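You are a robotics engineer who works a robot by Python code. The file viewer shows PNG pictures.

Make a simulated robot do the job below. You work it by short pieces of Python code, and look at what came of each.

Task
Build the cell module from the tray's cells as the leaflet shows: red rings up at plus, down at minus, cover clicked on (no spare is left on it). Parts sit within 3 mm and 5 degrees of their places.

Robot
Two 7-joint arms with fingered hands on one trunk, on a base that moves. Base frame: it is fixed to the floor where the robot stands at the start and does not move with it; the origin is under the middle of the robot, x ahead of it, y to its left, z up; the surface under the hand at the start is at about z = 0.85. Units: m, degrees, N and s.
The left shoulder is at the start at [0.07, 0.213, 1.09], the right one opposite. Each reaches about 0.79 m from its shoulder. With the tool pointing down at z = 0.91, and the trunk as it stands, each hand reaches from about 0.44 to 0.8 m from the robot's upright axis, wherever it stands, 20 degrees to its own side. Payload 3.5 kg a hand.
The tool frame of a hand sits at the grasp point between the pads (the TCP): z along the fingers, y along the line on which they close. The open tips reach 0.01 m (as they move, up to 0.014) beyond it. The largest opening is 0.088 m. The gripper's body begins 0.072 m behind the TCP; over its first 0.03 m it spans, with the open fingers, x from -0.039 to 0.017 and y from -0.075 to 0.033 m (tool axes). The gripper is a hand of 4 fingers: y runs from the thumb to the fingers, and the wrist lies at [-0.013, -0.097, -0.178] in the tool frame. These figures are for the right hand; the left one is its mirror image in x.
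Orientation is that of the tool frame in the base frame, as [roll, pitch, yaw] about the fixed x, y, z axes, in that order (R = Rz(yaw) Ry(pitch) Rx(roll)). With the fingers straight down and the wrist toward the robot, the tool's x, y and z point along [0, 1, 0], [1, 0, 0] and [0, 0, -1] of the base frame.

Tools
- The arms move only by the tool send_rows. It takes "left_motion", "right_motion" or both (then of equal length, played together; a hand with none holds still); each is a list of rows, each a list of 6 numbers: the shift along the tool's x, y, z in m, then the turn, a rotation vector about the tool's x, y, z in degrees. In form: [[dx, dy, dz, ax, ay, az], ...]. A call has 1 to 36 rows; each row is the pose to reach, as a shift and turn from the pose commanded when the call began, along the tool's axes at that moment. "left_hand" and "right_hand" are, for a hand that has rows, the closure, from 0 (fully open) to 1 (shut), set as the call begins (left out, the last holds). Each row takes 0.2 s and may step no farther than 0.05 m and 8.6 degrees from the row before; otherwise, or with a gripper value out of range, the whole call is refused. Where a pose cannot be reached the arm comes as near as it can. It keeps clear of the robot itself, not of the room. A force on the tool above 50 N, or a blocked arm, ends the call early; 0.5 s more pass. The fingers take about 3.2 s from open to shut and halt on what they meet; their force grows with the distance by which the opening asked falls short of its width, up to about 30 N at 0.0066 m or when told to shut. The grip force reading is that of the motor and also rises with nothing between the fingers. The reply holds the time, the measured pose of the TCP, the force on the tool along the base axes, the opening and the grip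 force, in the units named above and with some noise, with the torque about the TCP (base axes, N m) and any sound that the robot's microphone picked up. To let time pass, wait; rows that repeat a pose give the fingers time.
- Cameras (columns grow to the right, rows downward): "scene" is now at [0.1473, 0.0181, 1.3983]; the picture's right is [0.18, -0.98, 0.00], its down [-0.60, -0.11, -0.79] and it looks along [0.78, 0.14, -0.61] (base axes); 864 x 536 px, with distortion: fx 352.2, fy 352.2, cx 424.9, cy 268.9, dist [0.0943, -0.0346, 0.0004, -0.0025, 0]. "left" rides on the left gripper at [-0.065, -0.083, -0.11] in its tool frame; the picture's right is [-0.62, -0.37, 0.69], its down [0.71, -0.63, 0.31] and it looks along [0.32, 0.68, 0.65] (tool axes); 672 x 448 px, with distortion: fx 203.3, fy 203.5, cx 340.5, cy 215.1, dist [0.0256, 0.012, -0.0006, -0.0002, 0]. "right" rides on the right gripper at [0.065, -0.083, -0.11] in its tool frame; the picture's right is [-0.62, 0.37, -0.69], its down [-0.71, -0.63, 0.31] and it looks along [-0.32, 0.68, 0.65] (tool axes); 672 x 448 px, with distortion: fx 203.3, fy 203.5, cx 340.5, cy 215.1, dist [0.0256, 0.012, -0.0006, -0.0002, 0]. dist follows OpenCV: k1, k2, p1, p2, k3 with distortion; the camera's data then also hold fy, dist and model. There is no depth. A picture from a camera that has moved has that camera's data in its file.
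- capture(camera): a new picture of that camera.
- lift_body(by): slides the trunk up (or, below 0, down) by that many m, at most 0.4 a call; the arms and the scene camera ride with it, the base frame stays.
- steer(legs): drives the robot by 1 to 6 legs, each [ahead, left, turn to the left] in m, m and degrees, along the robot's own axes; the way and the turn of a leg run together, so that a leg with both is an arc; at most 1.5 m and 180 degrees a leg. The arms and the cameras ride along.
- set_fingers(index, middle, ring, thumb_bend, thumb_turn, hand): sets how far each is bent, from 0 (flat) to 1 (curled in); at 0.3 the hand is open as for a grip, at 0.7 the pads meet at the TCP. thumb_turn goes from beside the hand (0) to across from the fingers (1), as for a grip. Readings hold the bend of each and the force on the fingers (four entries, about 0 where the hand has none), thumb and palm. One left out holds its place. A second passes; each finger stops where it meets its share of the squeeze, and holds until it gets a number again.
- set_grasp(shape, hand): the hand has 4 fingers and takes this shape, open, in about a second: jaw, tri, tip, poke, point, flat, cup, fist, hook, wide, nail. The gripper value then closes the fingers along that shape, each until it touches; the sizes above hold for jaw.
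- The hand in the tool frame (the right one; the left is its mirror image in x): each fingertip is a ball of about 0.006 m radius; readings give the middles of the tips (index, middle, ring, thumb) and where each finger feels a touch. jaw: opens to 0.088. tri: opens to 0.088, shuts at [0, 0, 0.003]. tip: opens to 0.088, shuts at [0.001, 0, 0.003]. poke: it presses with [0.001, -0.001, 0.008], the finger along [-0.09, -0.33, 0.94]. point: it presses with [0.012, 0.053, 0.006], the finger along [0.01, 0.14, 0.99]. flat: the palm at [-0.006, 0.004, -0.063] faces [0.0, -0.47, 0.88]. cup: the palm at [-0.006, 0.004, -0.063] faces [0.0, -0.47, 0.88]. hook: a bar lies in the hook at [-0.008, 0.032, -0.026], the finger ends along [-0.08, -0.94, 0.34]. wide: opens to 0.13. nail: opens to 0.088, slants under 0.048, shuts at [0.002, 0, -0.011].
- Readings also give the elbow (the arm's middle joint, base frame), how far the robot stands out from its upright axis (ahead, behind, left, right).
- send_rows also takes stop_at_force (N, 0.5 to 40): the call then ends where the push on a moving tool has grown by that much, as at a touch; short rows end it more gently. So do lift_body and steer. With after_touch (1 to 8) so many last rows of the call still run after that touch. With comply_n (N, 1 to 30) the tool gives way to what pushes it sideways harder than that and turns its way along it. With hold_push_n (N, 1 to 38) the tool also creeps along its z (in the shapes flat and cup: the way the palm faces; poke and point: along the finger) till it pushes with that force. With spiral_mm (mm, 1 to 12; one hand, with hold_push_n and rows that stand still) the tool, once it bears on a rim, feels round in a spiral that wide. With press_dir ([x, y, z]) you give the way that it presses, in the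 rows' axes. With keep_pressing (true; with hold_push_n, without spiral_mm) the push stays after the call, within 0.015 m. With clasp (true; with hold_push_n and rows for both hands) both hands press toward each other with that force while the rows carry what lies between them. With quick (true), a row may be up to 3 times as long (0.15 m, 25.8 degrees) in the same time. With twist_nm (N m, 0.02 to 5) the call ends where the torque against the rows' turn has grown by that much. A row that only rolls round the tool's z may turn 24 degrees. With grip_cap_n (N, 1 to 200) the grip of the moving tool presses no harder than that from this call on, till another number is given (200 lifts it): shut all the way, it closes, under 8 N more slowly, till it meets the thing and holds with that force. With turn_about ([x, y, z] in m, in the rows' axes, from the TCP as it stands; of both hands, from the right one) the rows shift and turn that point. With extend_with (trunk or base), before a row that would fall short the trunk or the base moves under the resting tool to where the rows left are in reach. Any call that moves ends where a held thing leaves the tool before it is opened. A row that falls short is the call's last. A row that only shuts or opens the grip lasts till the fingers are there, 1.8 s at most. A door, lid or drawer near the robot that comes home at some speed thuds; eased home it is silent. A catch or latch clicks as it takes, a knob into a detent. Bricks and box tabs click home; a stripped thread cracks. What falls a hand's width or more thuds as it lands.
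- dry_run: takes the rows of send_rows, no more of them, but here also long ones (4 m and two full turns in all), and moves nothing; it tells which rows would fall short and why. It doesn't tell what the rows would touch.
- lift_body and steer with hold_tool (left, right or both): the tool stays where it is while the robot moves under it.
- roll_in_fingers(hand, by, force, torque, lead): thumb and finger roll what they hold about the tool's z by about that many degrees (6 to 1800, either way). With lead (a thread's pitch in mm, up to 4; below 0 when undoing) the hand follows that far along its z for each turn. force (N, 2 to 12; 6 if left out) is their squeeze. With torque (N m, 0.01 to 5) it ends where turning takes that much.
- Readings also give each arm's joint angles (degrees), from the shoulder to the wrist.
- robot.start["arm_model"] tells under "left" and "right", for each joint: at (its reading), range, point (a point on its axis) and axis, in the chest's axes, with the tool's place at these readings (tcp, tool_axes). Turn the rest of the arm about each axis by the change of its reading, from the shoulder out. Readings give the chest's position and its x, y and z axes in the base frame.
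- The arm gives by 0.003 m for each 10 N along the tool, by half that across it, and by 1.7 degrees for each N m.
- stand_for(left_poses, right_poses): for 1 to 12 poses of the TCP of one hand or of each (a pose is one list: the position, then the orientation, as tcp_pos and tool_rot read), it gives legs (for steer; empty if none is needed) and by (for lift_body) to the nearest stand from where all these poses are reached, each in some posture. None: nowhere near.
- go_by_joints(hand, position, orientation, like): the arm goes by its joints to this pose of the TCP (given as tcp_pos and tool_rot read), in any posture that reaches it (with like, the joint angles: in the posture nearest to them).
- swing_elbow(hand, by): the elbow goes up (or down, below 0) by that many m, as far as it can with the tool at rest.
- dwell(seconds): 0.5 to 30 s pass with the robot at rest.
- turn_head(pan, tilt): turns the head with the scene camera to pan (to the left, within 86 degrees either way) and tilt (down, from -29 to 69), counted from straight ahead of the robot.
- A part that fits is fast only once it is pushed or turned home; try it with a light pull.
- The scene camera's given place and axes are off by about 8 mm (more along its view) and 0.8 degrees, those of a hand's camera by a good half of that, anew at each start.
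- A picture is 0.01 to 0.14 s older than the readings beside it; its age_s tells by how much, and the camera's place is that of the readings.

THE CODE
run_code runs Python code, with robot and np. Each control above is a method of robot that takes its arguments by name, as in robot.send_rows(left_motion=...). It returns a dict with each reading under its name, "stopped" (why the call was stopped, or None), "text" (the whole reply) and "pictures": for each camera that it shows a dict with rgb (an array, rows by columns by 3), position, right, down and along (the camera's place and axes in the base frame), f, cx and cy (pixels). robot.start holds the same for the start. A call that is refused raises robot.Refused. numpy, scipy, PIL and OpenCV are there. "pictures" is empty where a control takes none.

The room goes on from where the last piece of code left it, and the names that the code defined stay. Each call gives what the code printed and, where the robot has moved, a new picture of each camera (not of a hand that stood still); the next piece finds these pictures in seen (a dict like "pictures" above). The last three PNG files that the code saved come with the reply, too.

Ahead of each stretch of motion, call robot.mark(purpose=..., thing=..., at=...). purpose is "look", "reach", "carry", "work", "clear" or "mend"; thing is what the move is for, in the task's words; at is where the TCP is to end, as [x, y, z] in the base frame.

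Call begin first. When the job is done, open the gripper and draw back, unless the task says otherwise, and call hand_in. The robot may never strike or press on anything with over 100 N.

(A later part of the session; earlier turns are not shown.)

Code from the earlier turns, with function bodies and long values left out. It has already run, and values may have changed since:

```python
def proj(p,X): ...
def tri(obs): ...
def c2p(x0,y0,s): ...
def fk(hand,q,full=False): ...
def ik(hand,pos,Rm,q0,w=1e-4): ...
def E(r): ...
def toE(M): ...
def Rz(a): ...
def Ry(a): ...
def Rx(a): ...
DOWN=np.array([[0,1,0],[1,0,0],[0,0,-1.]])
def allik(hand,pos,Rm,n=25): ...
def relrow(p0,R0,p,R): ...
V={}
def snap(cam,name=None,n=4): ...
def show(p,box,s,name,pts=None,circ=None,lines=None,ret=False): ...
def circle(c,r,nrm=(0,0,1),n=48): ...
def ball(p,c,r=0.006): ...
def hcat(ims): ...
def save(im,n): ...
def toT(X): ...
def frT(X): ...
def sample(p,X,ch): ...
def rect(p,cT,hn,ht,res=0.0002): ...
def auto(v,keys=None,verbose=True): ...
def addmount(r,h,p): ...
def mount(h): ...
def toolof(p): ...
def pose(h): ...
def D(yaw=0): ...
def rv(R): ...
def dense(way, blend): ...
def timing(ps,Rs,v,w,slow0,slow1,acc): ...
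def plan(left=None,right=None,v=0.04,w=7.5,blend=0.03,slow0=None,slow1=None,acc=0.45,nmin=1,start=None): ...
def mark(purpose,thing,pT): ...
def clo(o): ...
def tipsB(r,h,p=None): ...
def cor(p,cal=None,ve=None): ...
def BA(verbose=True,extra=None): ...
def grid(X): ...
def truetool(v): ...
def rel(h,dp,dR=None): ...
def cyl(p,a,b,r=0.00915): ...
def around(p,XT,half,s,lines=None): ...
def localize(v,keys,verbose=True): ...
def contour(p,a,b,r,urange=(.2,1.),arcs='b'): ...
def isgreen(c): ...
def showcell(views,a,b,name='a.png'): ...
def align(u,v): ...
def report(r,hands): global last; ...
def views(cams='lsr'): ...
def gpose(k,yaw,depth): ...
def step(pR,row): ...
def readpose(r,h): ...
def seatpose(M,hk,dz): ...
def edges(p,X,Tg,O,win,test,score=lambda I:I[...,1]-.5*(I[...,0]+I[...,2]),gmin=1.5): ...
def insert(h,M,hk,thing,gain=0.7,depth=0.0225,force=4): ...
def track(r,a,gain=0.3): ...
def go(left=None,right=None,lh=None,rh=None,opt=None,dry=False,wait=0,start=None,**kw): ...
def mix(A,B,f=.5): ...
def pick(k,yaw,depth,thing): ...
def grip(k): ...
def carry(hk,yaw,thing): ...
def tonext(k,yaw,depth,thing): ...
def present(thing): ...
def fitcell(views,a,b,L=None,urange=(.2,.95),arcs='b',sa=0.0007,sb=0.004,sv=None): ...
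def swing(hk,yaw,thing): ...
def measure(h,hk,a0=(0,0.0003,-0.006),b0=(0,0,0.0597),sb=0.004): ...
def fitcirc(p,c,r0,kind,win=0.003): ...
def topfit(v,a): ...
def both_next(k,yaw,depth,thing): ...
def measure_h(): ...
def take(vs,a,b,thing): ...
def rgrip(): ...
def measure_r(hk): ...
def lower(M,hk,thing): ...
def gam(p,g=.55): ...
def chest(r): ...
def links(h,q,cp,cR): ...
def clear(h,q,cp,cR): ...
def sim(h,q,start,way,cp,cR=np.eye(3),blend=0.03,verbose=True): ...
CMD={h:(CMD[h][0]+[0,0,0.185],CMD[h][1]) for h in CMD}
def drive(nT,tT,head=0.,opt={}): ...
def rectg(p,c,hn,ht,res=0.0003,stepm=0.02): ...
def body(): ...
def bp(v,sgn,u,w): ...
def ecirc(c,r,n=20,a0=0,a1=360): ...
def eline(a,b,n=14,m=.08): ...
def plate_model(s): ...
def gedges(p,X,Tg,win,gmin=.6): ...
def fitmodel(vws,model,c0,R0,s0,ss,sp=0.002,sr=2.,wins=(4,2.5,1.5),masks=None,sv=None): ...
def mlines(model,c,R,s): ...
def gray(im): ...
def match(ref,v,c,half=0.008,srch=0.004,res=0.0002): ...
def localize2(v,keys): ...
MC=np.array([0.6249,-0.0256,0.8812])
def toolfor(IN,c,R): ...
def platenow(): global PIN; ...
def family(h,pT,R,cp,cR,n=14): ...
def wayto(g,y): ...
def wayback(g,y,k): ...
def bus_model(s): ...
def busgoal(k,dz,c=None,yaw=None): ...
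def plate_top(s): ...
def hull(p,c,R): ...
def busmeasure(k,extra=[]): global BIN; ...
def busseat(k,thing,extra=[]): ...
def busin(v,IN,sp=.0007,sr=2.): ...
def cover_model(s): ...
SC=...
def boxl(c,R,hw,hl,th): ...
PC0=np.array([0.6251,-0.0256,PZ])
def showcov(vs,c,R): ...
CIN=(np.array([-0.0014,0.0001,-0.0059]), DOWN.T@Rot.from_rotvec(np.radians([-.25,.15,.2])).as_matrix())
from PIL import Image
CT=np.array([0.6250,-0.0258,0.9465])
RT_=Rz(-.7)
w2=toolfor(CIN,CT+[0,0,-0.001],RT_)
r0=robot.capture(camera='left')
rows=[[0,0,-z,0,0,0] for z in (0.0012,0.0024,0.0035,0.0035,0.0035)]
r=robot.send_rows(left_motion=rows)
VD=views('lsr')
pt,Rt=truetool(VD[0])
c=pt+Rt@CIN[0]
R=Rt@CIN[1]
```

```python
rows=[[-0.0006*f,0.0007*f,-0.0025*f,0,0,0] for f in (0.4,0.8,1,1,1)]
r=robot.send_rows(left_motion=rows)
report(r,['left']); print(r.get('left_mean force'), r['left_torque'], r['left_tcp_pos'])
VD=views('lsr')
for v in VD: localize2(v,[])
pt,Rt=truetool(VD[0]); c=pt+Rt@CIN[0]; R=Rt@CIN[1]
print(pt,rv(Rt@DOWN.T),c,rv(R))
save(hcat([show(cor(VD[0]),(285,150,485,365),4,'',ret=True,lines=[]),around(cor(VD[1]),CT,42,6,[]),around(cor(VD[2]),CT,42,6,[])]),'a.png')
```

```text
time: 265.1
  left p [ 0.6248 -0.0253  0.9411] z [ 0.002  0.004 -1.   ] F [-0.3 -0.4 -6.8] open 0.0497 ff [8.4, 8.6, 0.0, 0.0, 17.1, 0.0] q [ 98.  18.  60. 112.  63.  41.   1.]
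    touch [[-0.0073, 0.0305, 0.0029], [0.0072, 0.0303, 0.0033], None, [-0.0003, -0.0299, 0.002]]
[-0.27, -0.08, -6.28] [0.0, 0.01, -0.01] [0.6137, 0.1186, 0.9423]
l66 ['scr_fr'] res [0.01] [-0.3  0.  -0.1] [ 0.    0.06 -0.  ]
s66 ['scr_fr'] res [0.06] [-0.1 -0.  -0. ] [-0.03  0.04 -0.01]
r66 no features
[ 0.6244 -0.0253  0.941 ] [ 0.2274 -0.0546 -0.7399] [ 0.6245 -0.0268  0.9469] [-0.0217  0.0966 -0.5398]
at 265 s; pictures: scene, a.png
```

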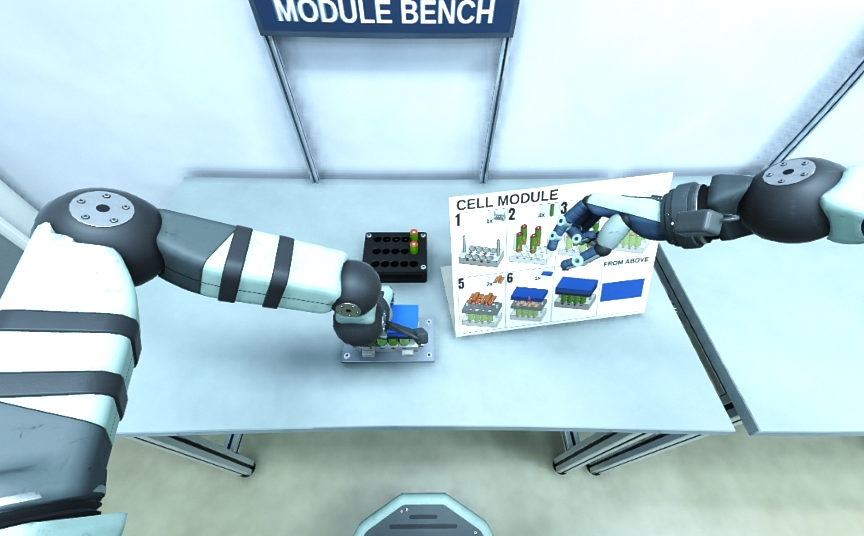

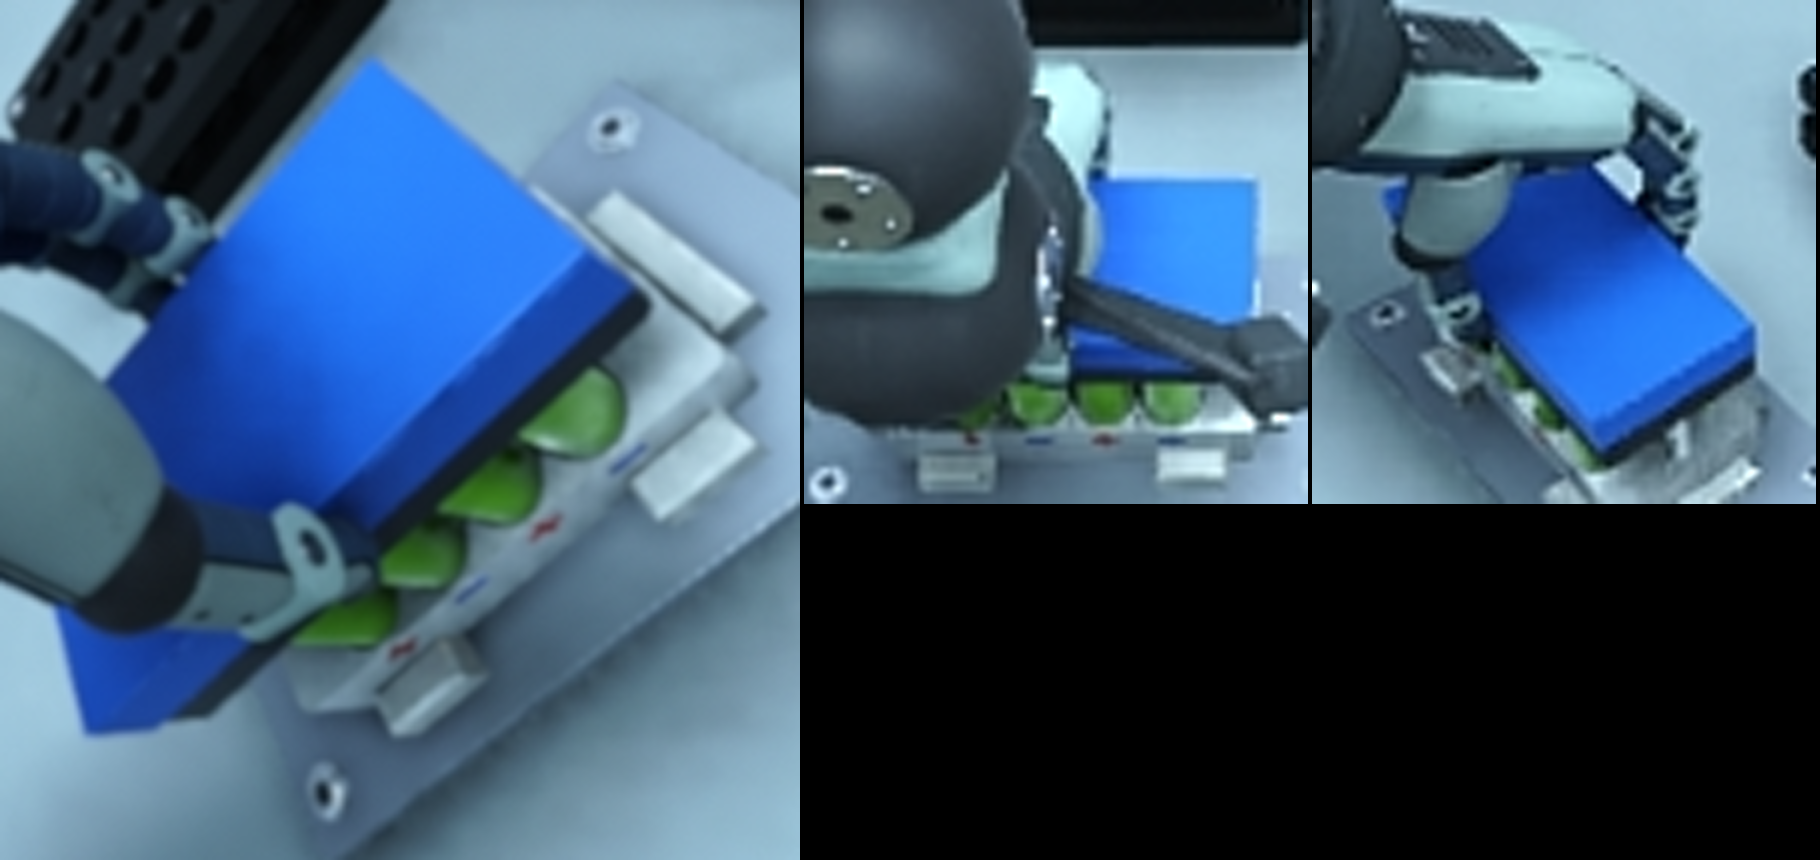

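```python
END=np.array([0.575,0.11,1.08])
mark('clear','cover',END)
r=robot.send_rows(left_motion=[[0,0,0.0025,0,0,0]]); report(r,['left'])
CMD['left']=pose('left')
p0,R0=CMD['left']
way=[(p0+[0,0,0.06],R0),(END,D(-0.9))]
go(left=way,dry=True,wait=4,slow0=(0.02,0.008),v=0.03)
r=go(left=way,lh=clo(0.078),wait=4,slow0=(0.02,0.008),v=0.03)
VF=views('lsr')
for v in VF: localize2(v,[])
L_=boxl(CT-[0,0,0.001],RT_,*SC)
save(hcat([around(cor(VF[0]),MC+[0,0,.02],60,5,[]),around(cor(VF[1]),MC+[0,0,.02],60,5,[]),around(cor(VF[2]),MC+[0,0,.02],60,5,[])]),'a.png')
```

```text
time: 265.6
  left p [ 0.625  -0.0255  0.9404] z [ 0.004  0.004 -1.   ] F [ 0.3 -0.3 -4.2] open 0.0497 ff [8.6, 8.8, 0.1, 0.1, 16.9, 0.1] q [ 97.  18.  60. 112.  63.  41.   1.]
    touch [[-0.0067, 0.0305, 0.0031], [0.0073, 0.0298, 0.0028], None, [0.0005, -0.0304, 0.0021]]
16 rows: every row is in reach
left fingertips at the last pose, as now bent (base frame): [[0.568, 0.24, 1.078], [0.565, 0.253, 1.078], [0.526, 0.26, 1.136], [0.502, 0.232, 1.079]]
time: 271.7
  left p [0.574  0.1105 1.0786] z [ 0.004  0.006 -1.   ] F [0.  0.1 0.6] open 0.0776 ff [0.0, 0.0, 0.0, 0.1, 0.0, 0.0] q [127.  52.  60. 140.  69.  23.  -6.]
    cam-cmd [-1.   0.5 -1.4] [ 0.32 -0.25 -0.02] read-cmd [-0.4  0.2 -0.1] [ 0.3 -0.2 -0. ]
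l67 ['scr_fl', 'scr_fr', 'scr_bl'] res [0.21 0.13 0.15] [-0.5  0.2  2.4] [-0.04  0.09 -0.03]
s67 ['scr_fl', 'scr_fr', 'scr_bl'] res [0.22 0.16 0.11] [-0.1 -0.   0. ] [-0.    0.04 -0.  ]
r67 no features
at 272 s; pictures: scene, left, a.png
```

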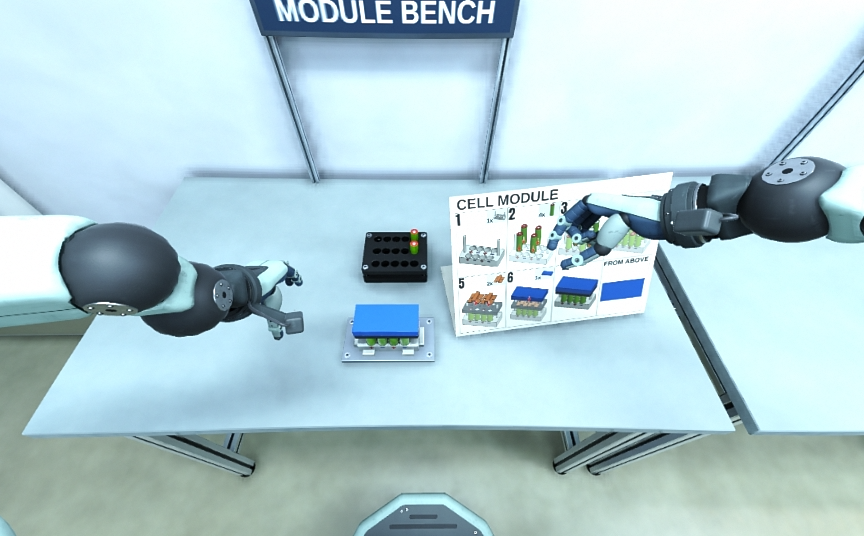

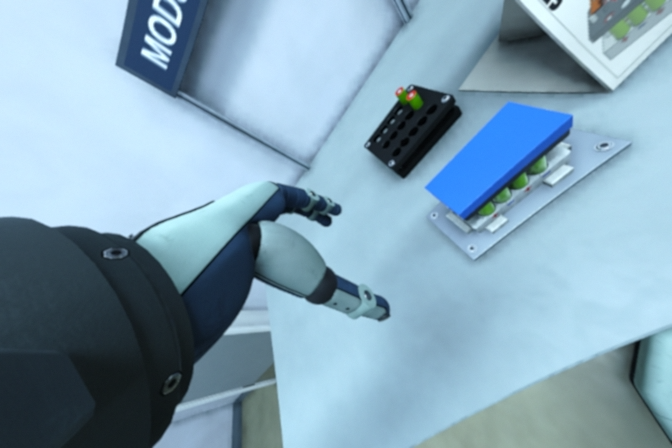

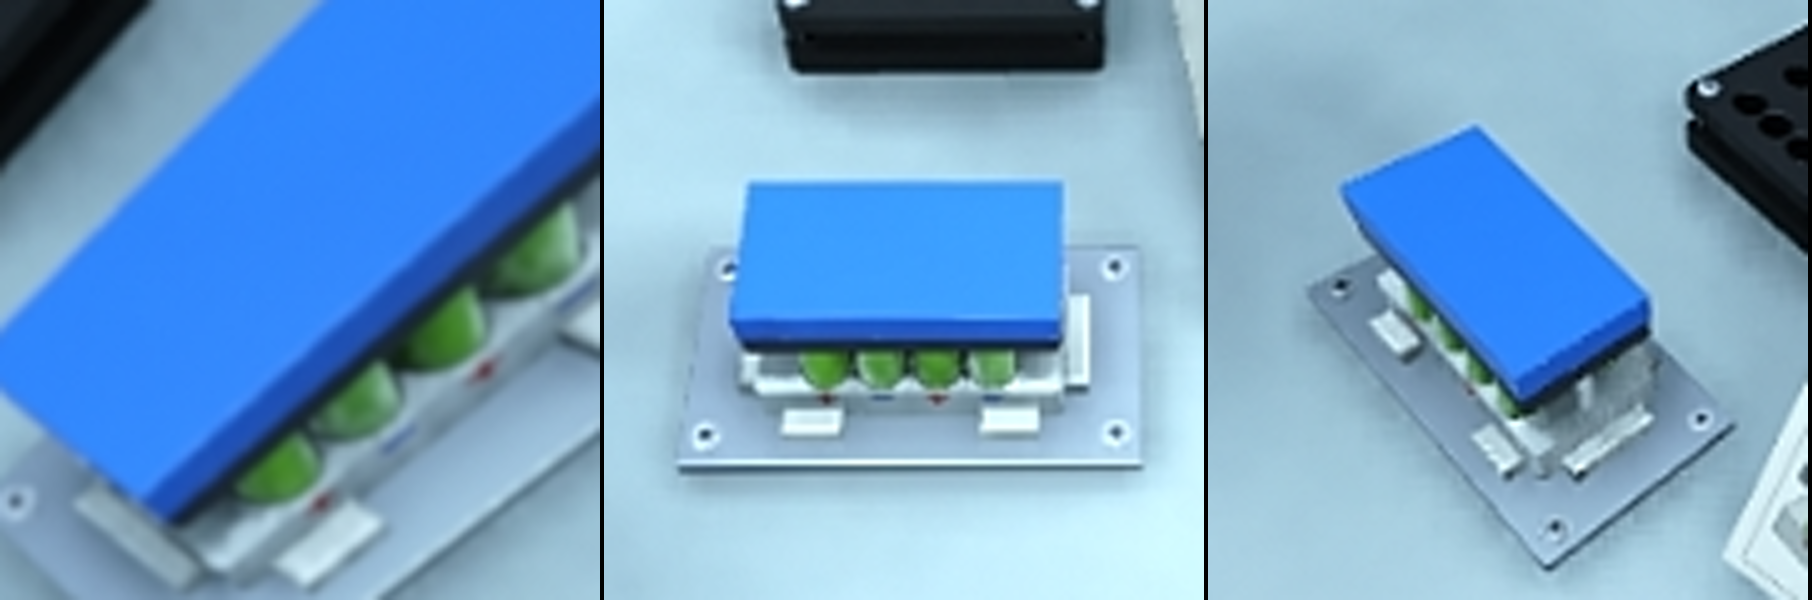

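```python
def top_model(s):
    hw,hl,th=s
    return [eline([hw,-hl,0],[hw,hl,0],30,.03),eline([-hw,-hl,0],[-hw,hl,0],30,.03),eline([-hw,-hl,0],[hw,-hl,0]),eline([-hw,hl,0],[hw,hl,0])]
cF,RF,sF=fitmodel(VF,top_model,CT-[0,0,0.001],RT_,SC,0.0002,wins=(2,1.5,1.2))
L_=boxl(cF,RF,*SC)
print('offset from holder centre mm',np.round((cF-np.array(PC0))*1e3,1))
save(hcat([show(cor(VF[0]),(410,85,640,270),4,'',ret=True,lines=L_),around(cor(VF[1]),cF,42,6,L_),around(cor(VF[2]),cF,42,6,L_)]),'a.png')
Image.fromarray(V[VF[1]]['rgb']).resize((1728,1072),Image.LANCZOS).save('s.png')
Image.fromarray(robot.start['pictures']['scene']['rgb']).resize((1728,1072),Image.LANCZOS).save('s0.png')
```

```text
n [88, 87, 77] c [ 0.6246 -0.0258  0.9464] rot [-0.16 -0.22 -0.7 ] shape [29.89 62.09 16.88] views [[0.0, -0.2, 0.0], [-0.1, 0.2, -0.0], [1.1, -0.9, -0.5]]
offset from holder centre mm [-0.5 -0.2 16.9]
at 272 s; pictures: a.png, s.png, s0.png
```

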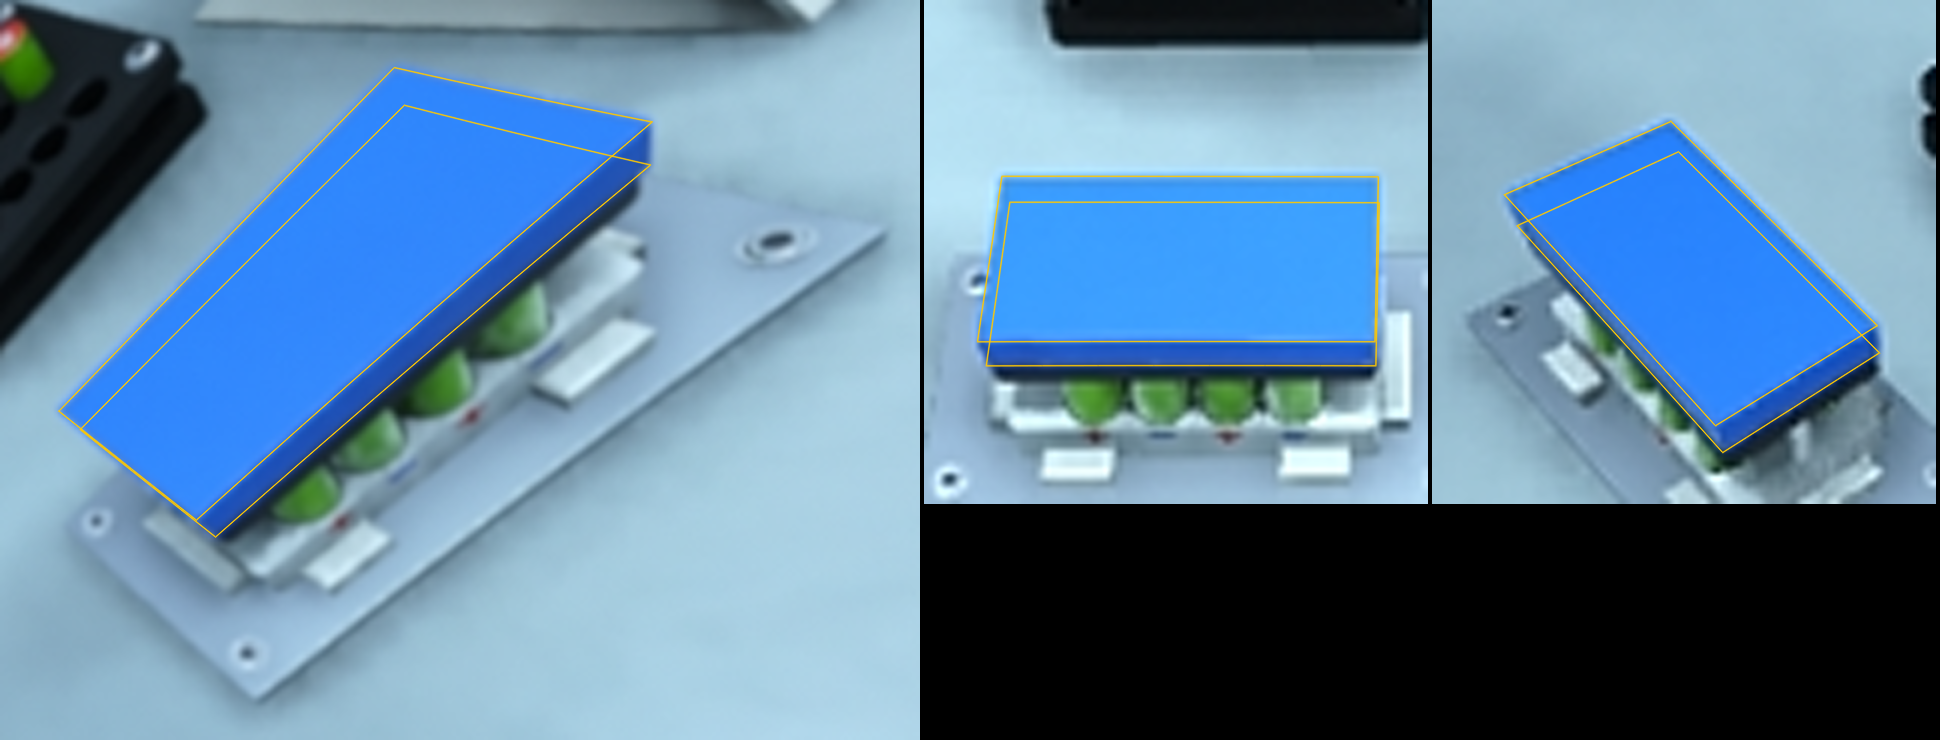

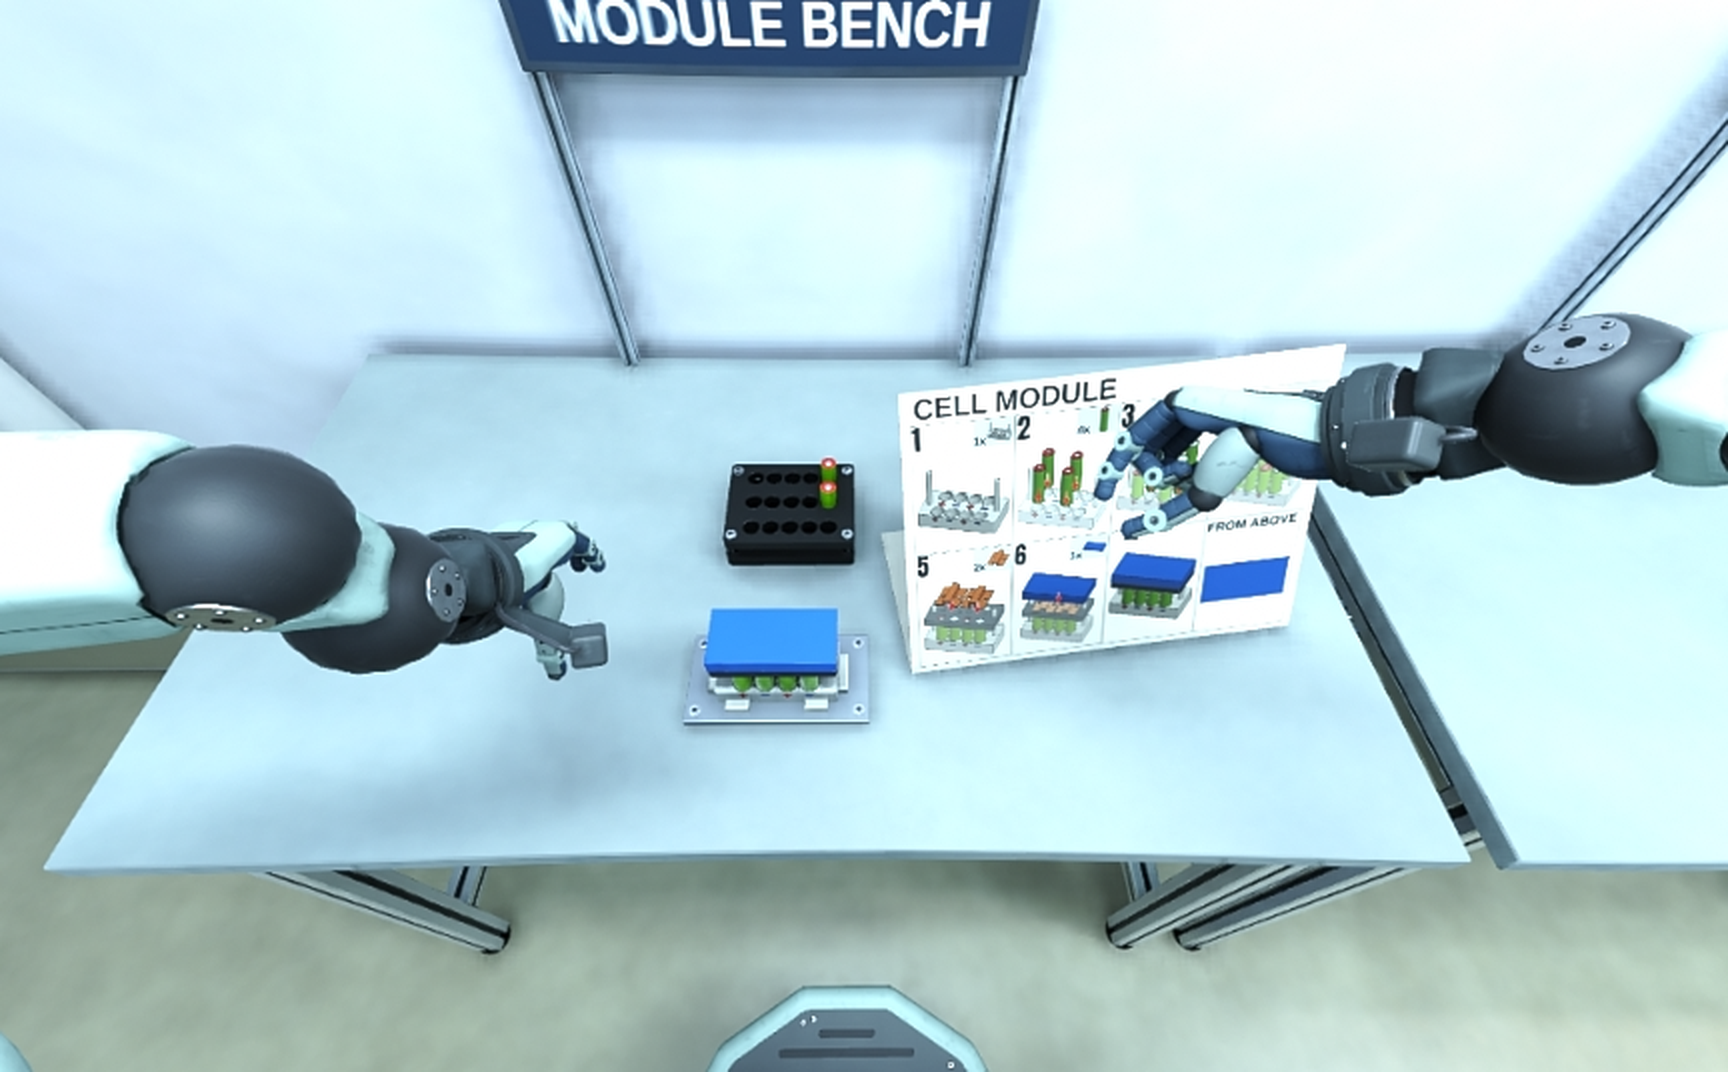

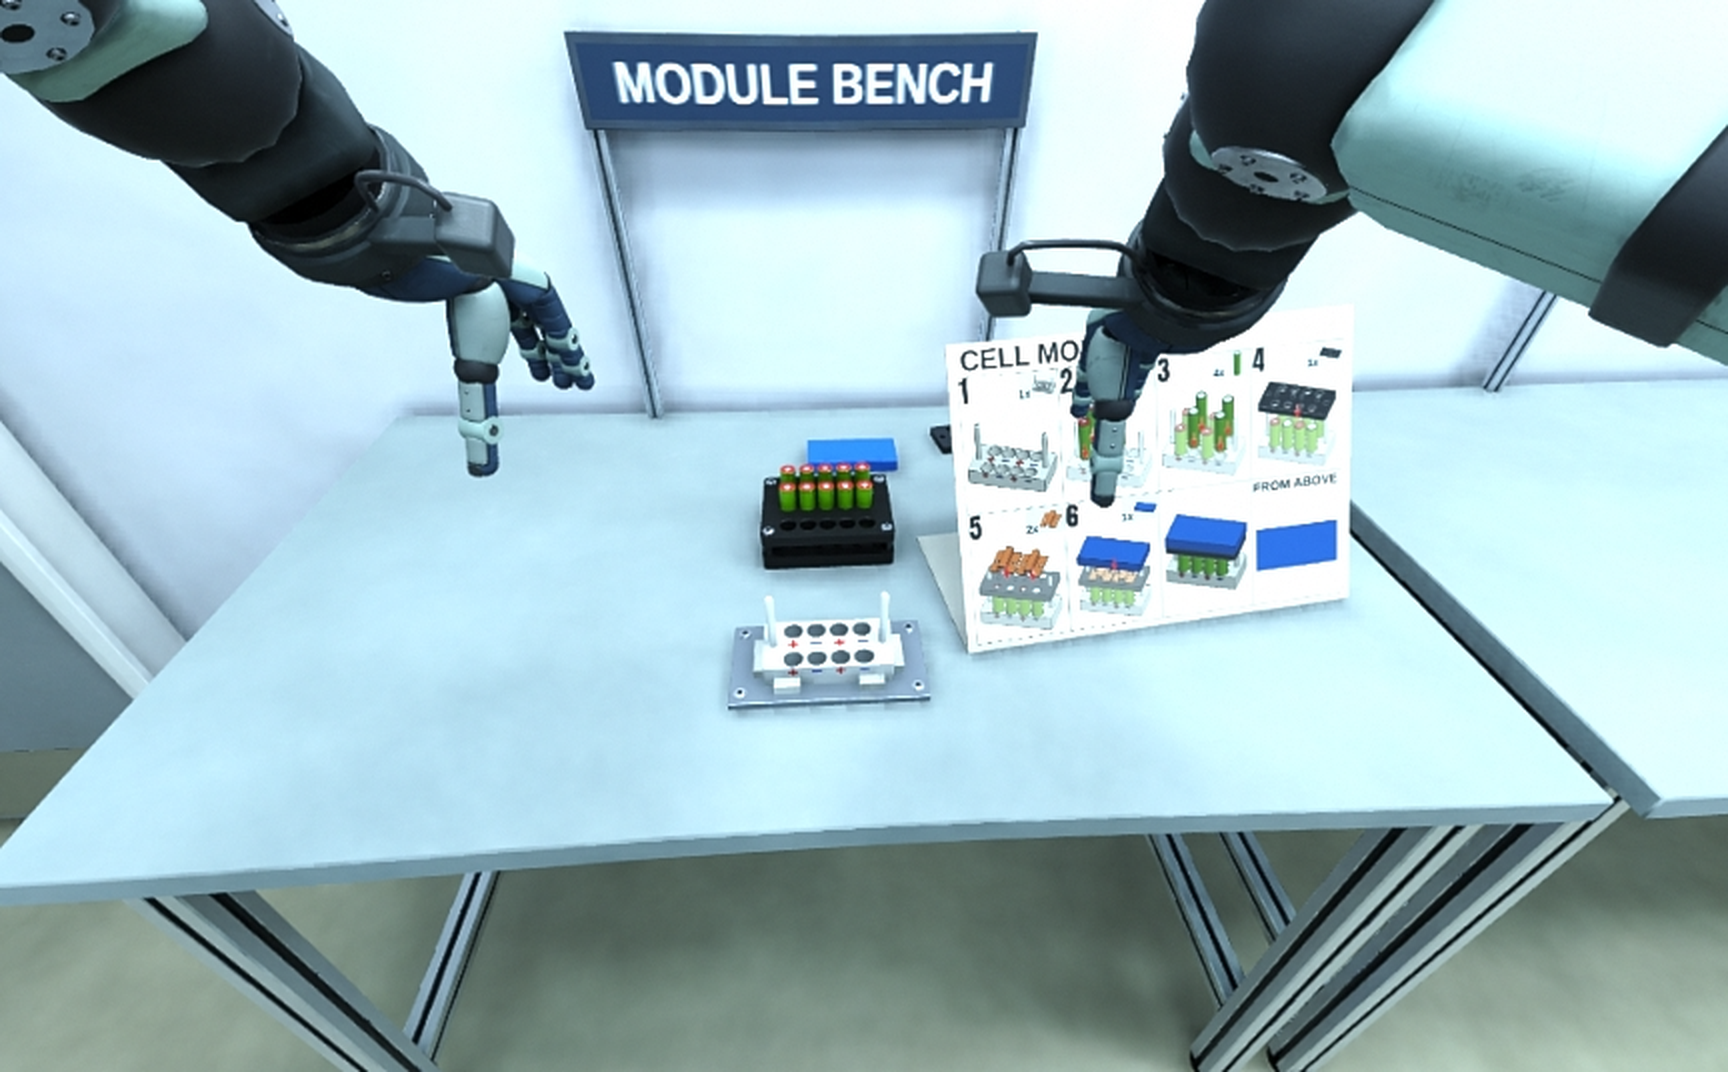

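Request:
hand_in()

```text
Handed in.
```

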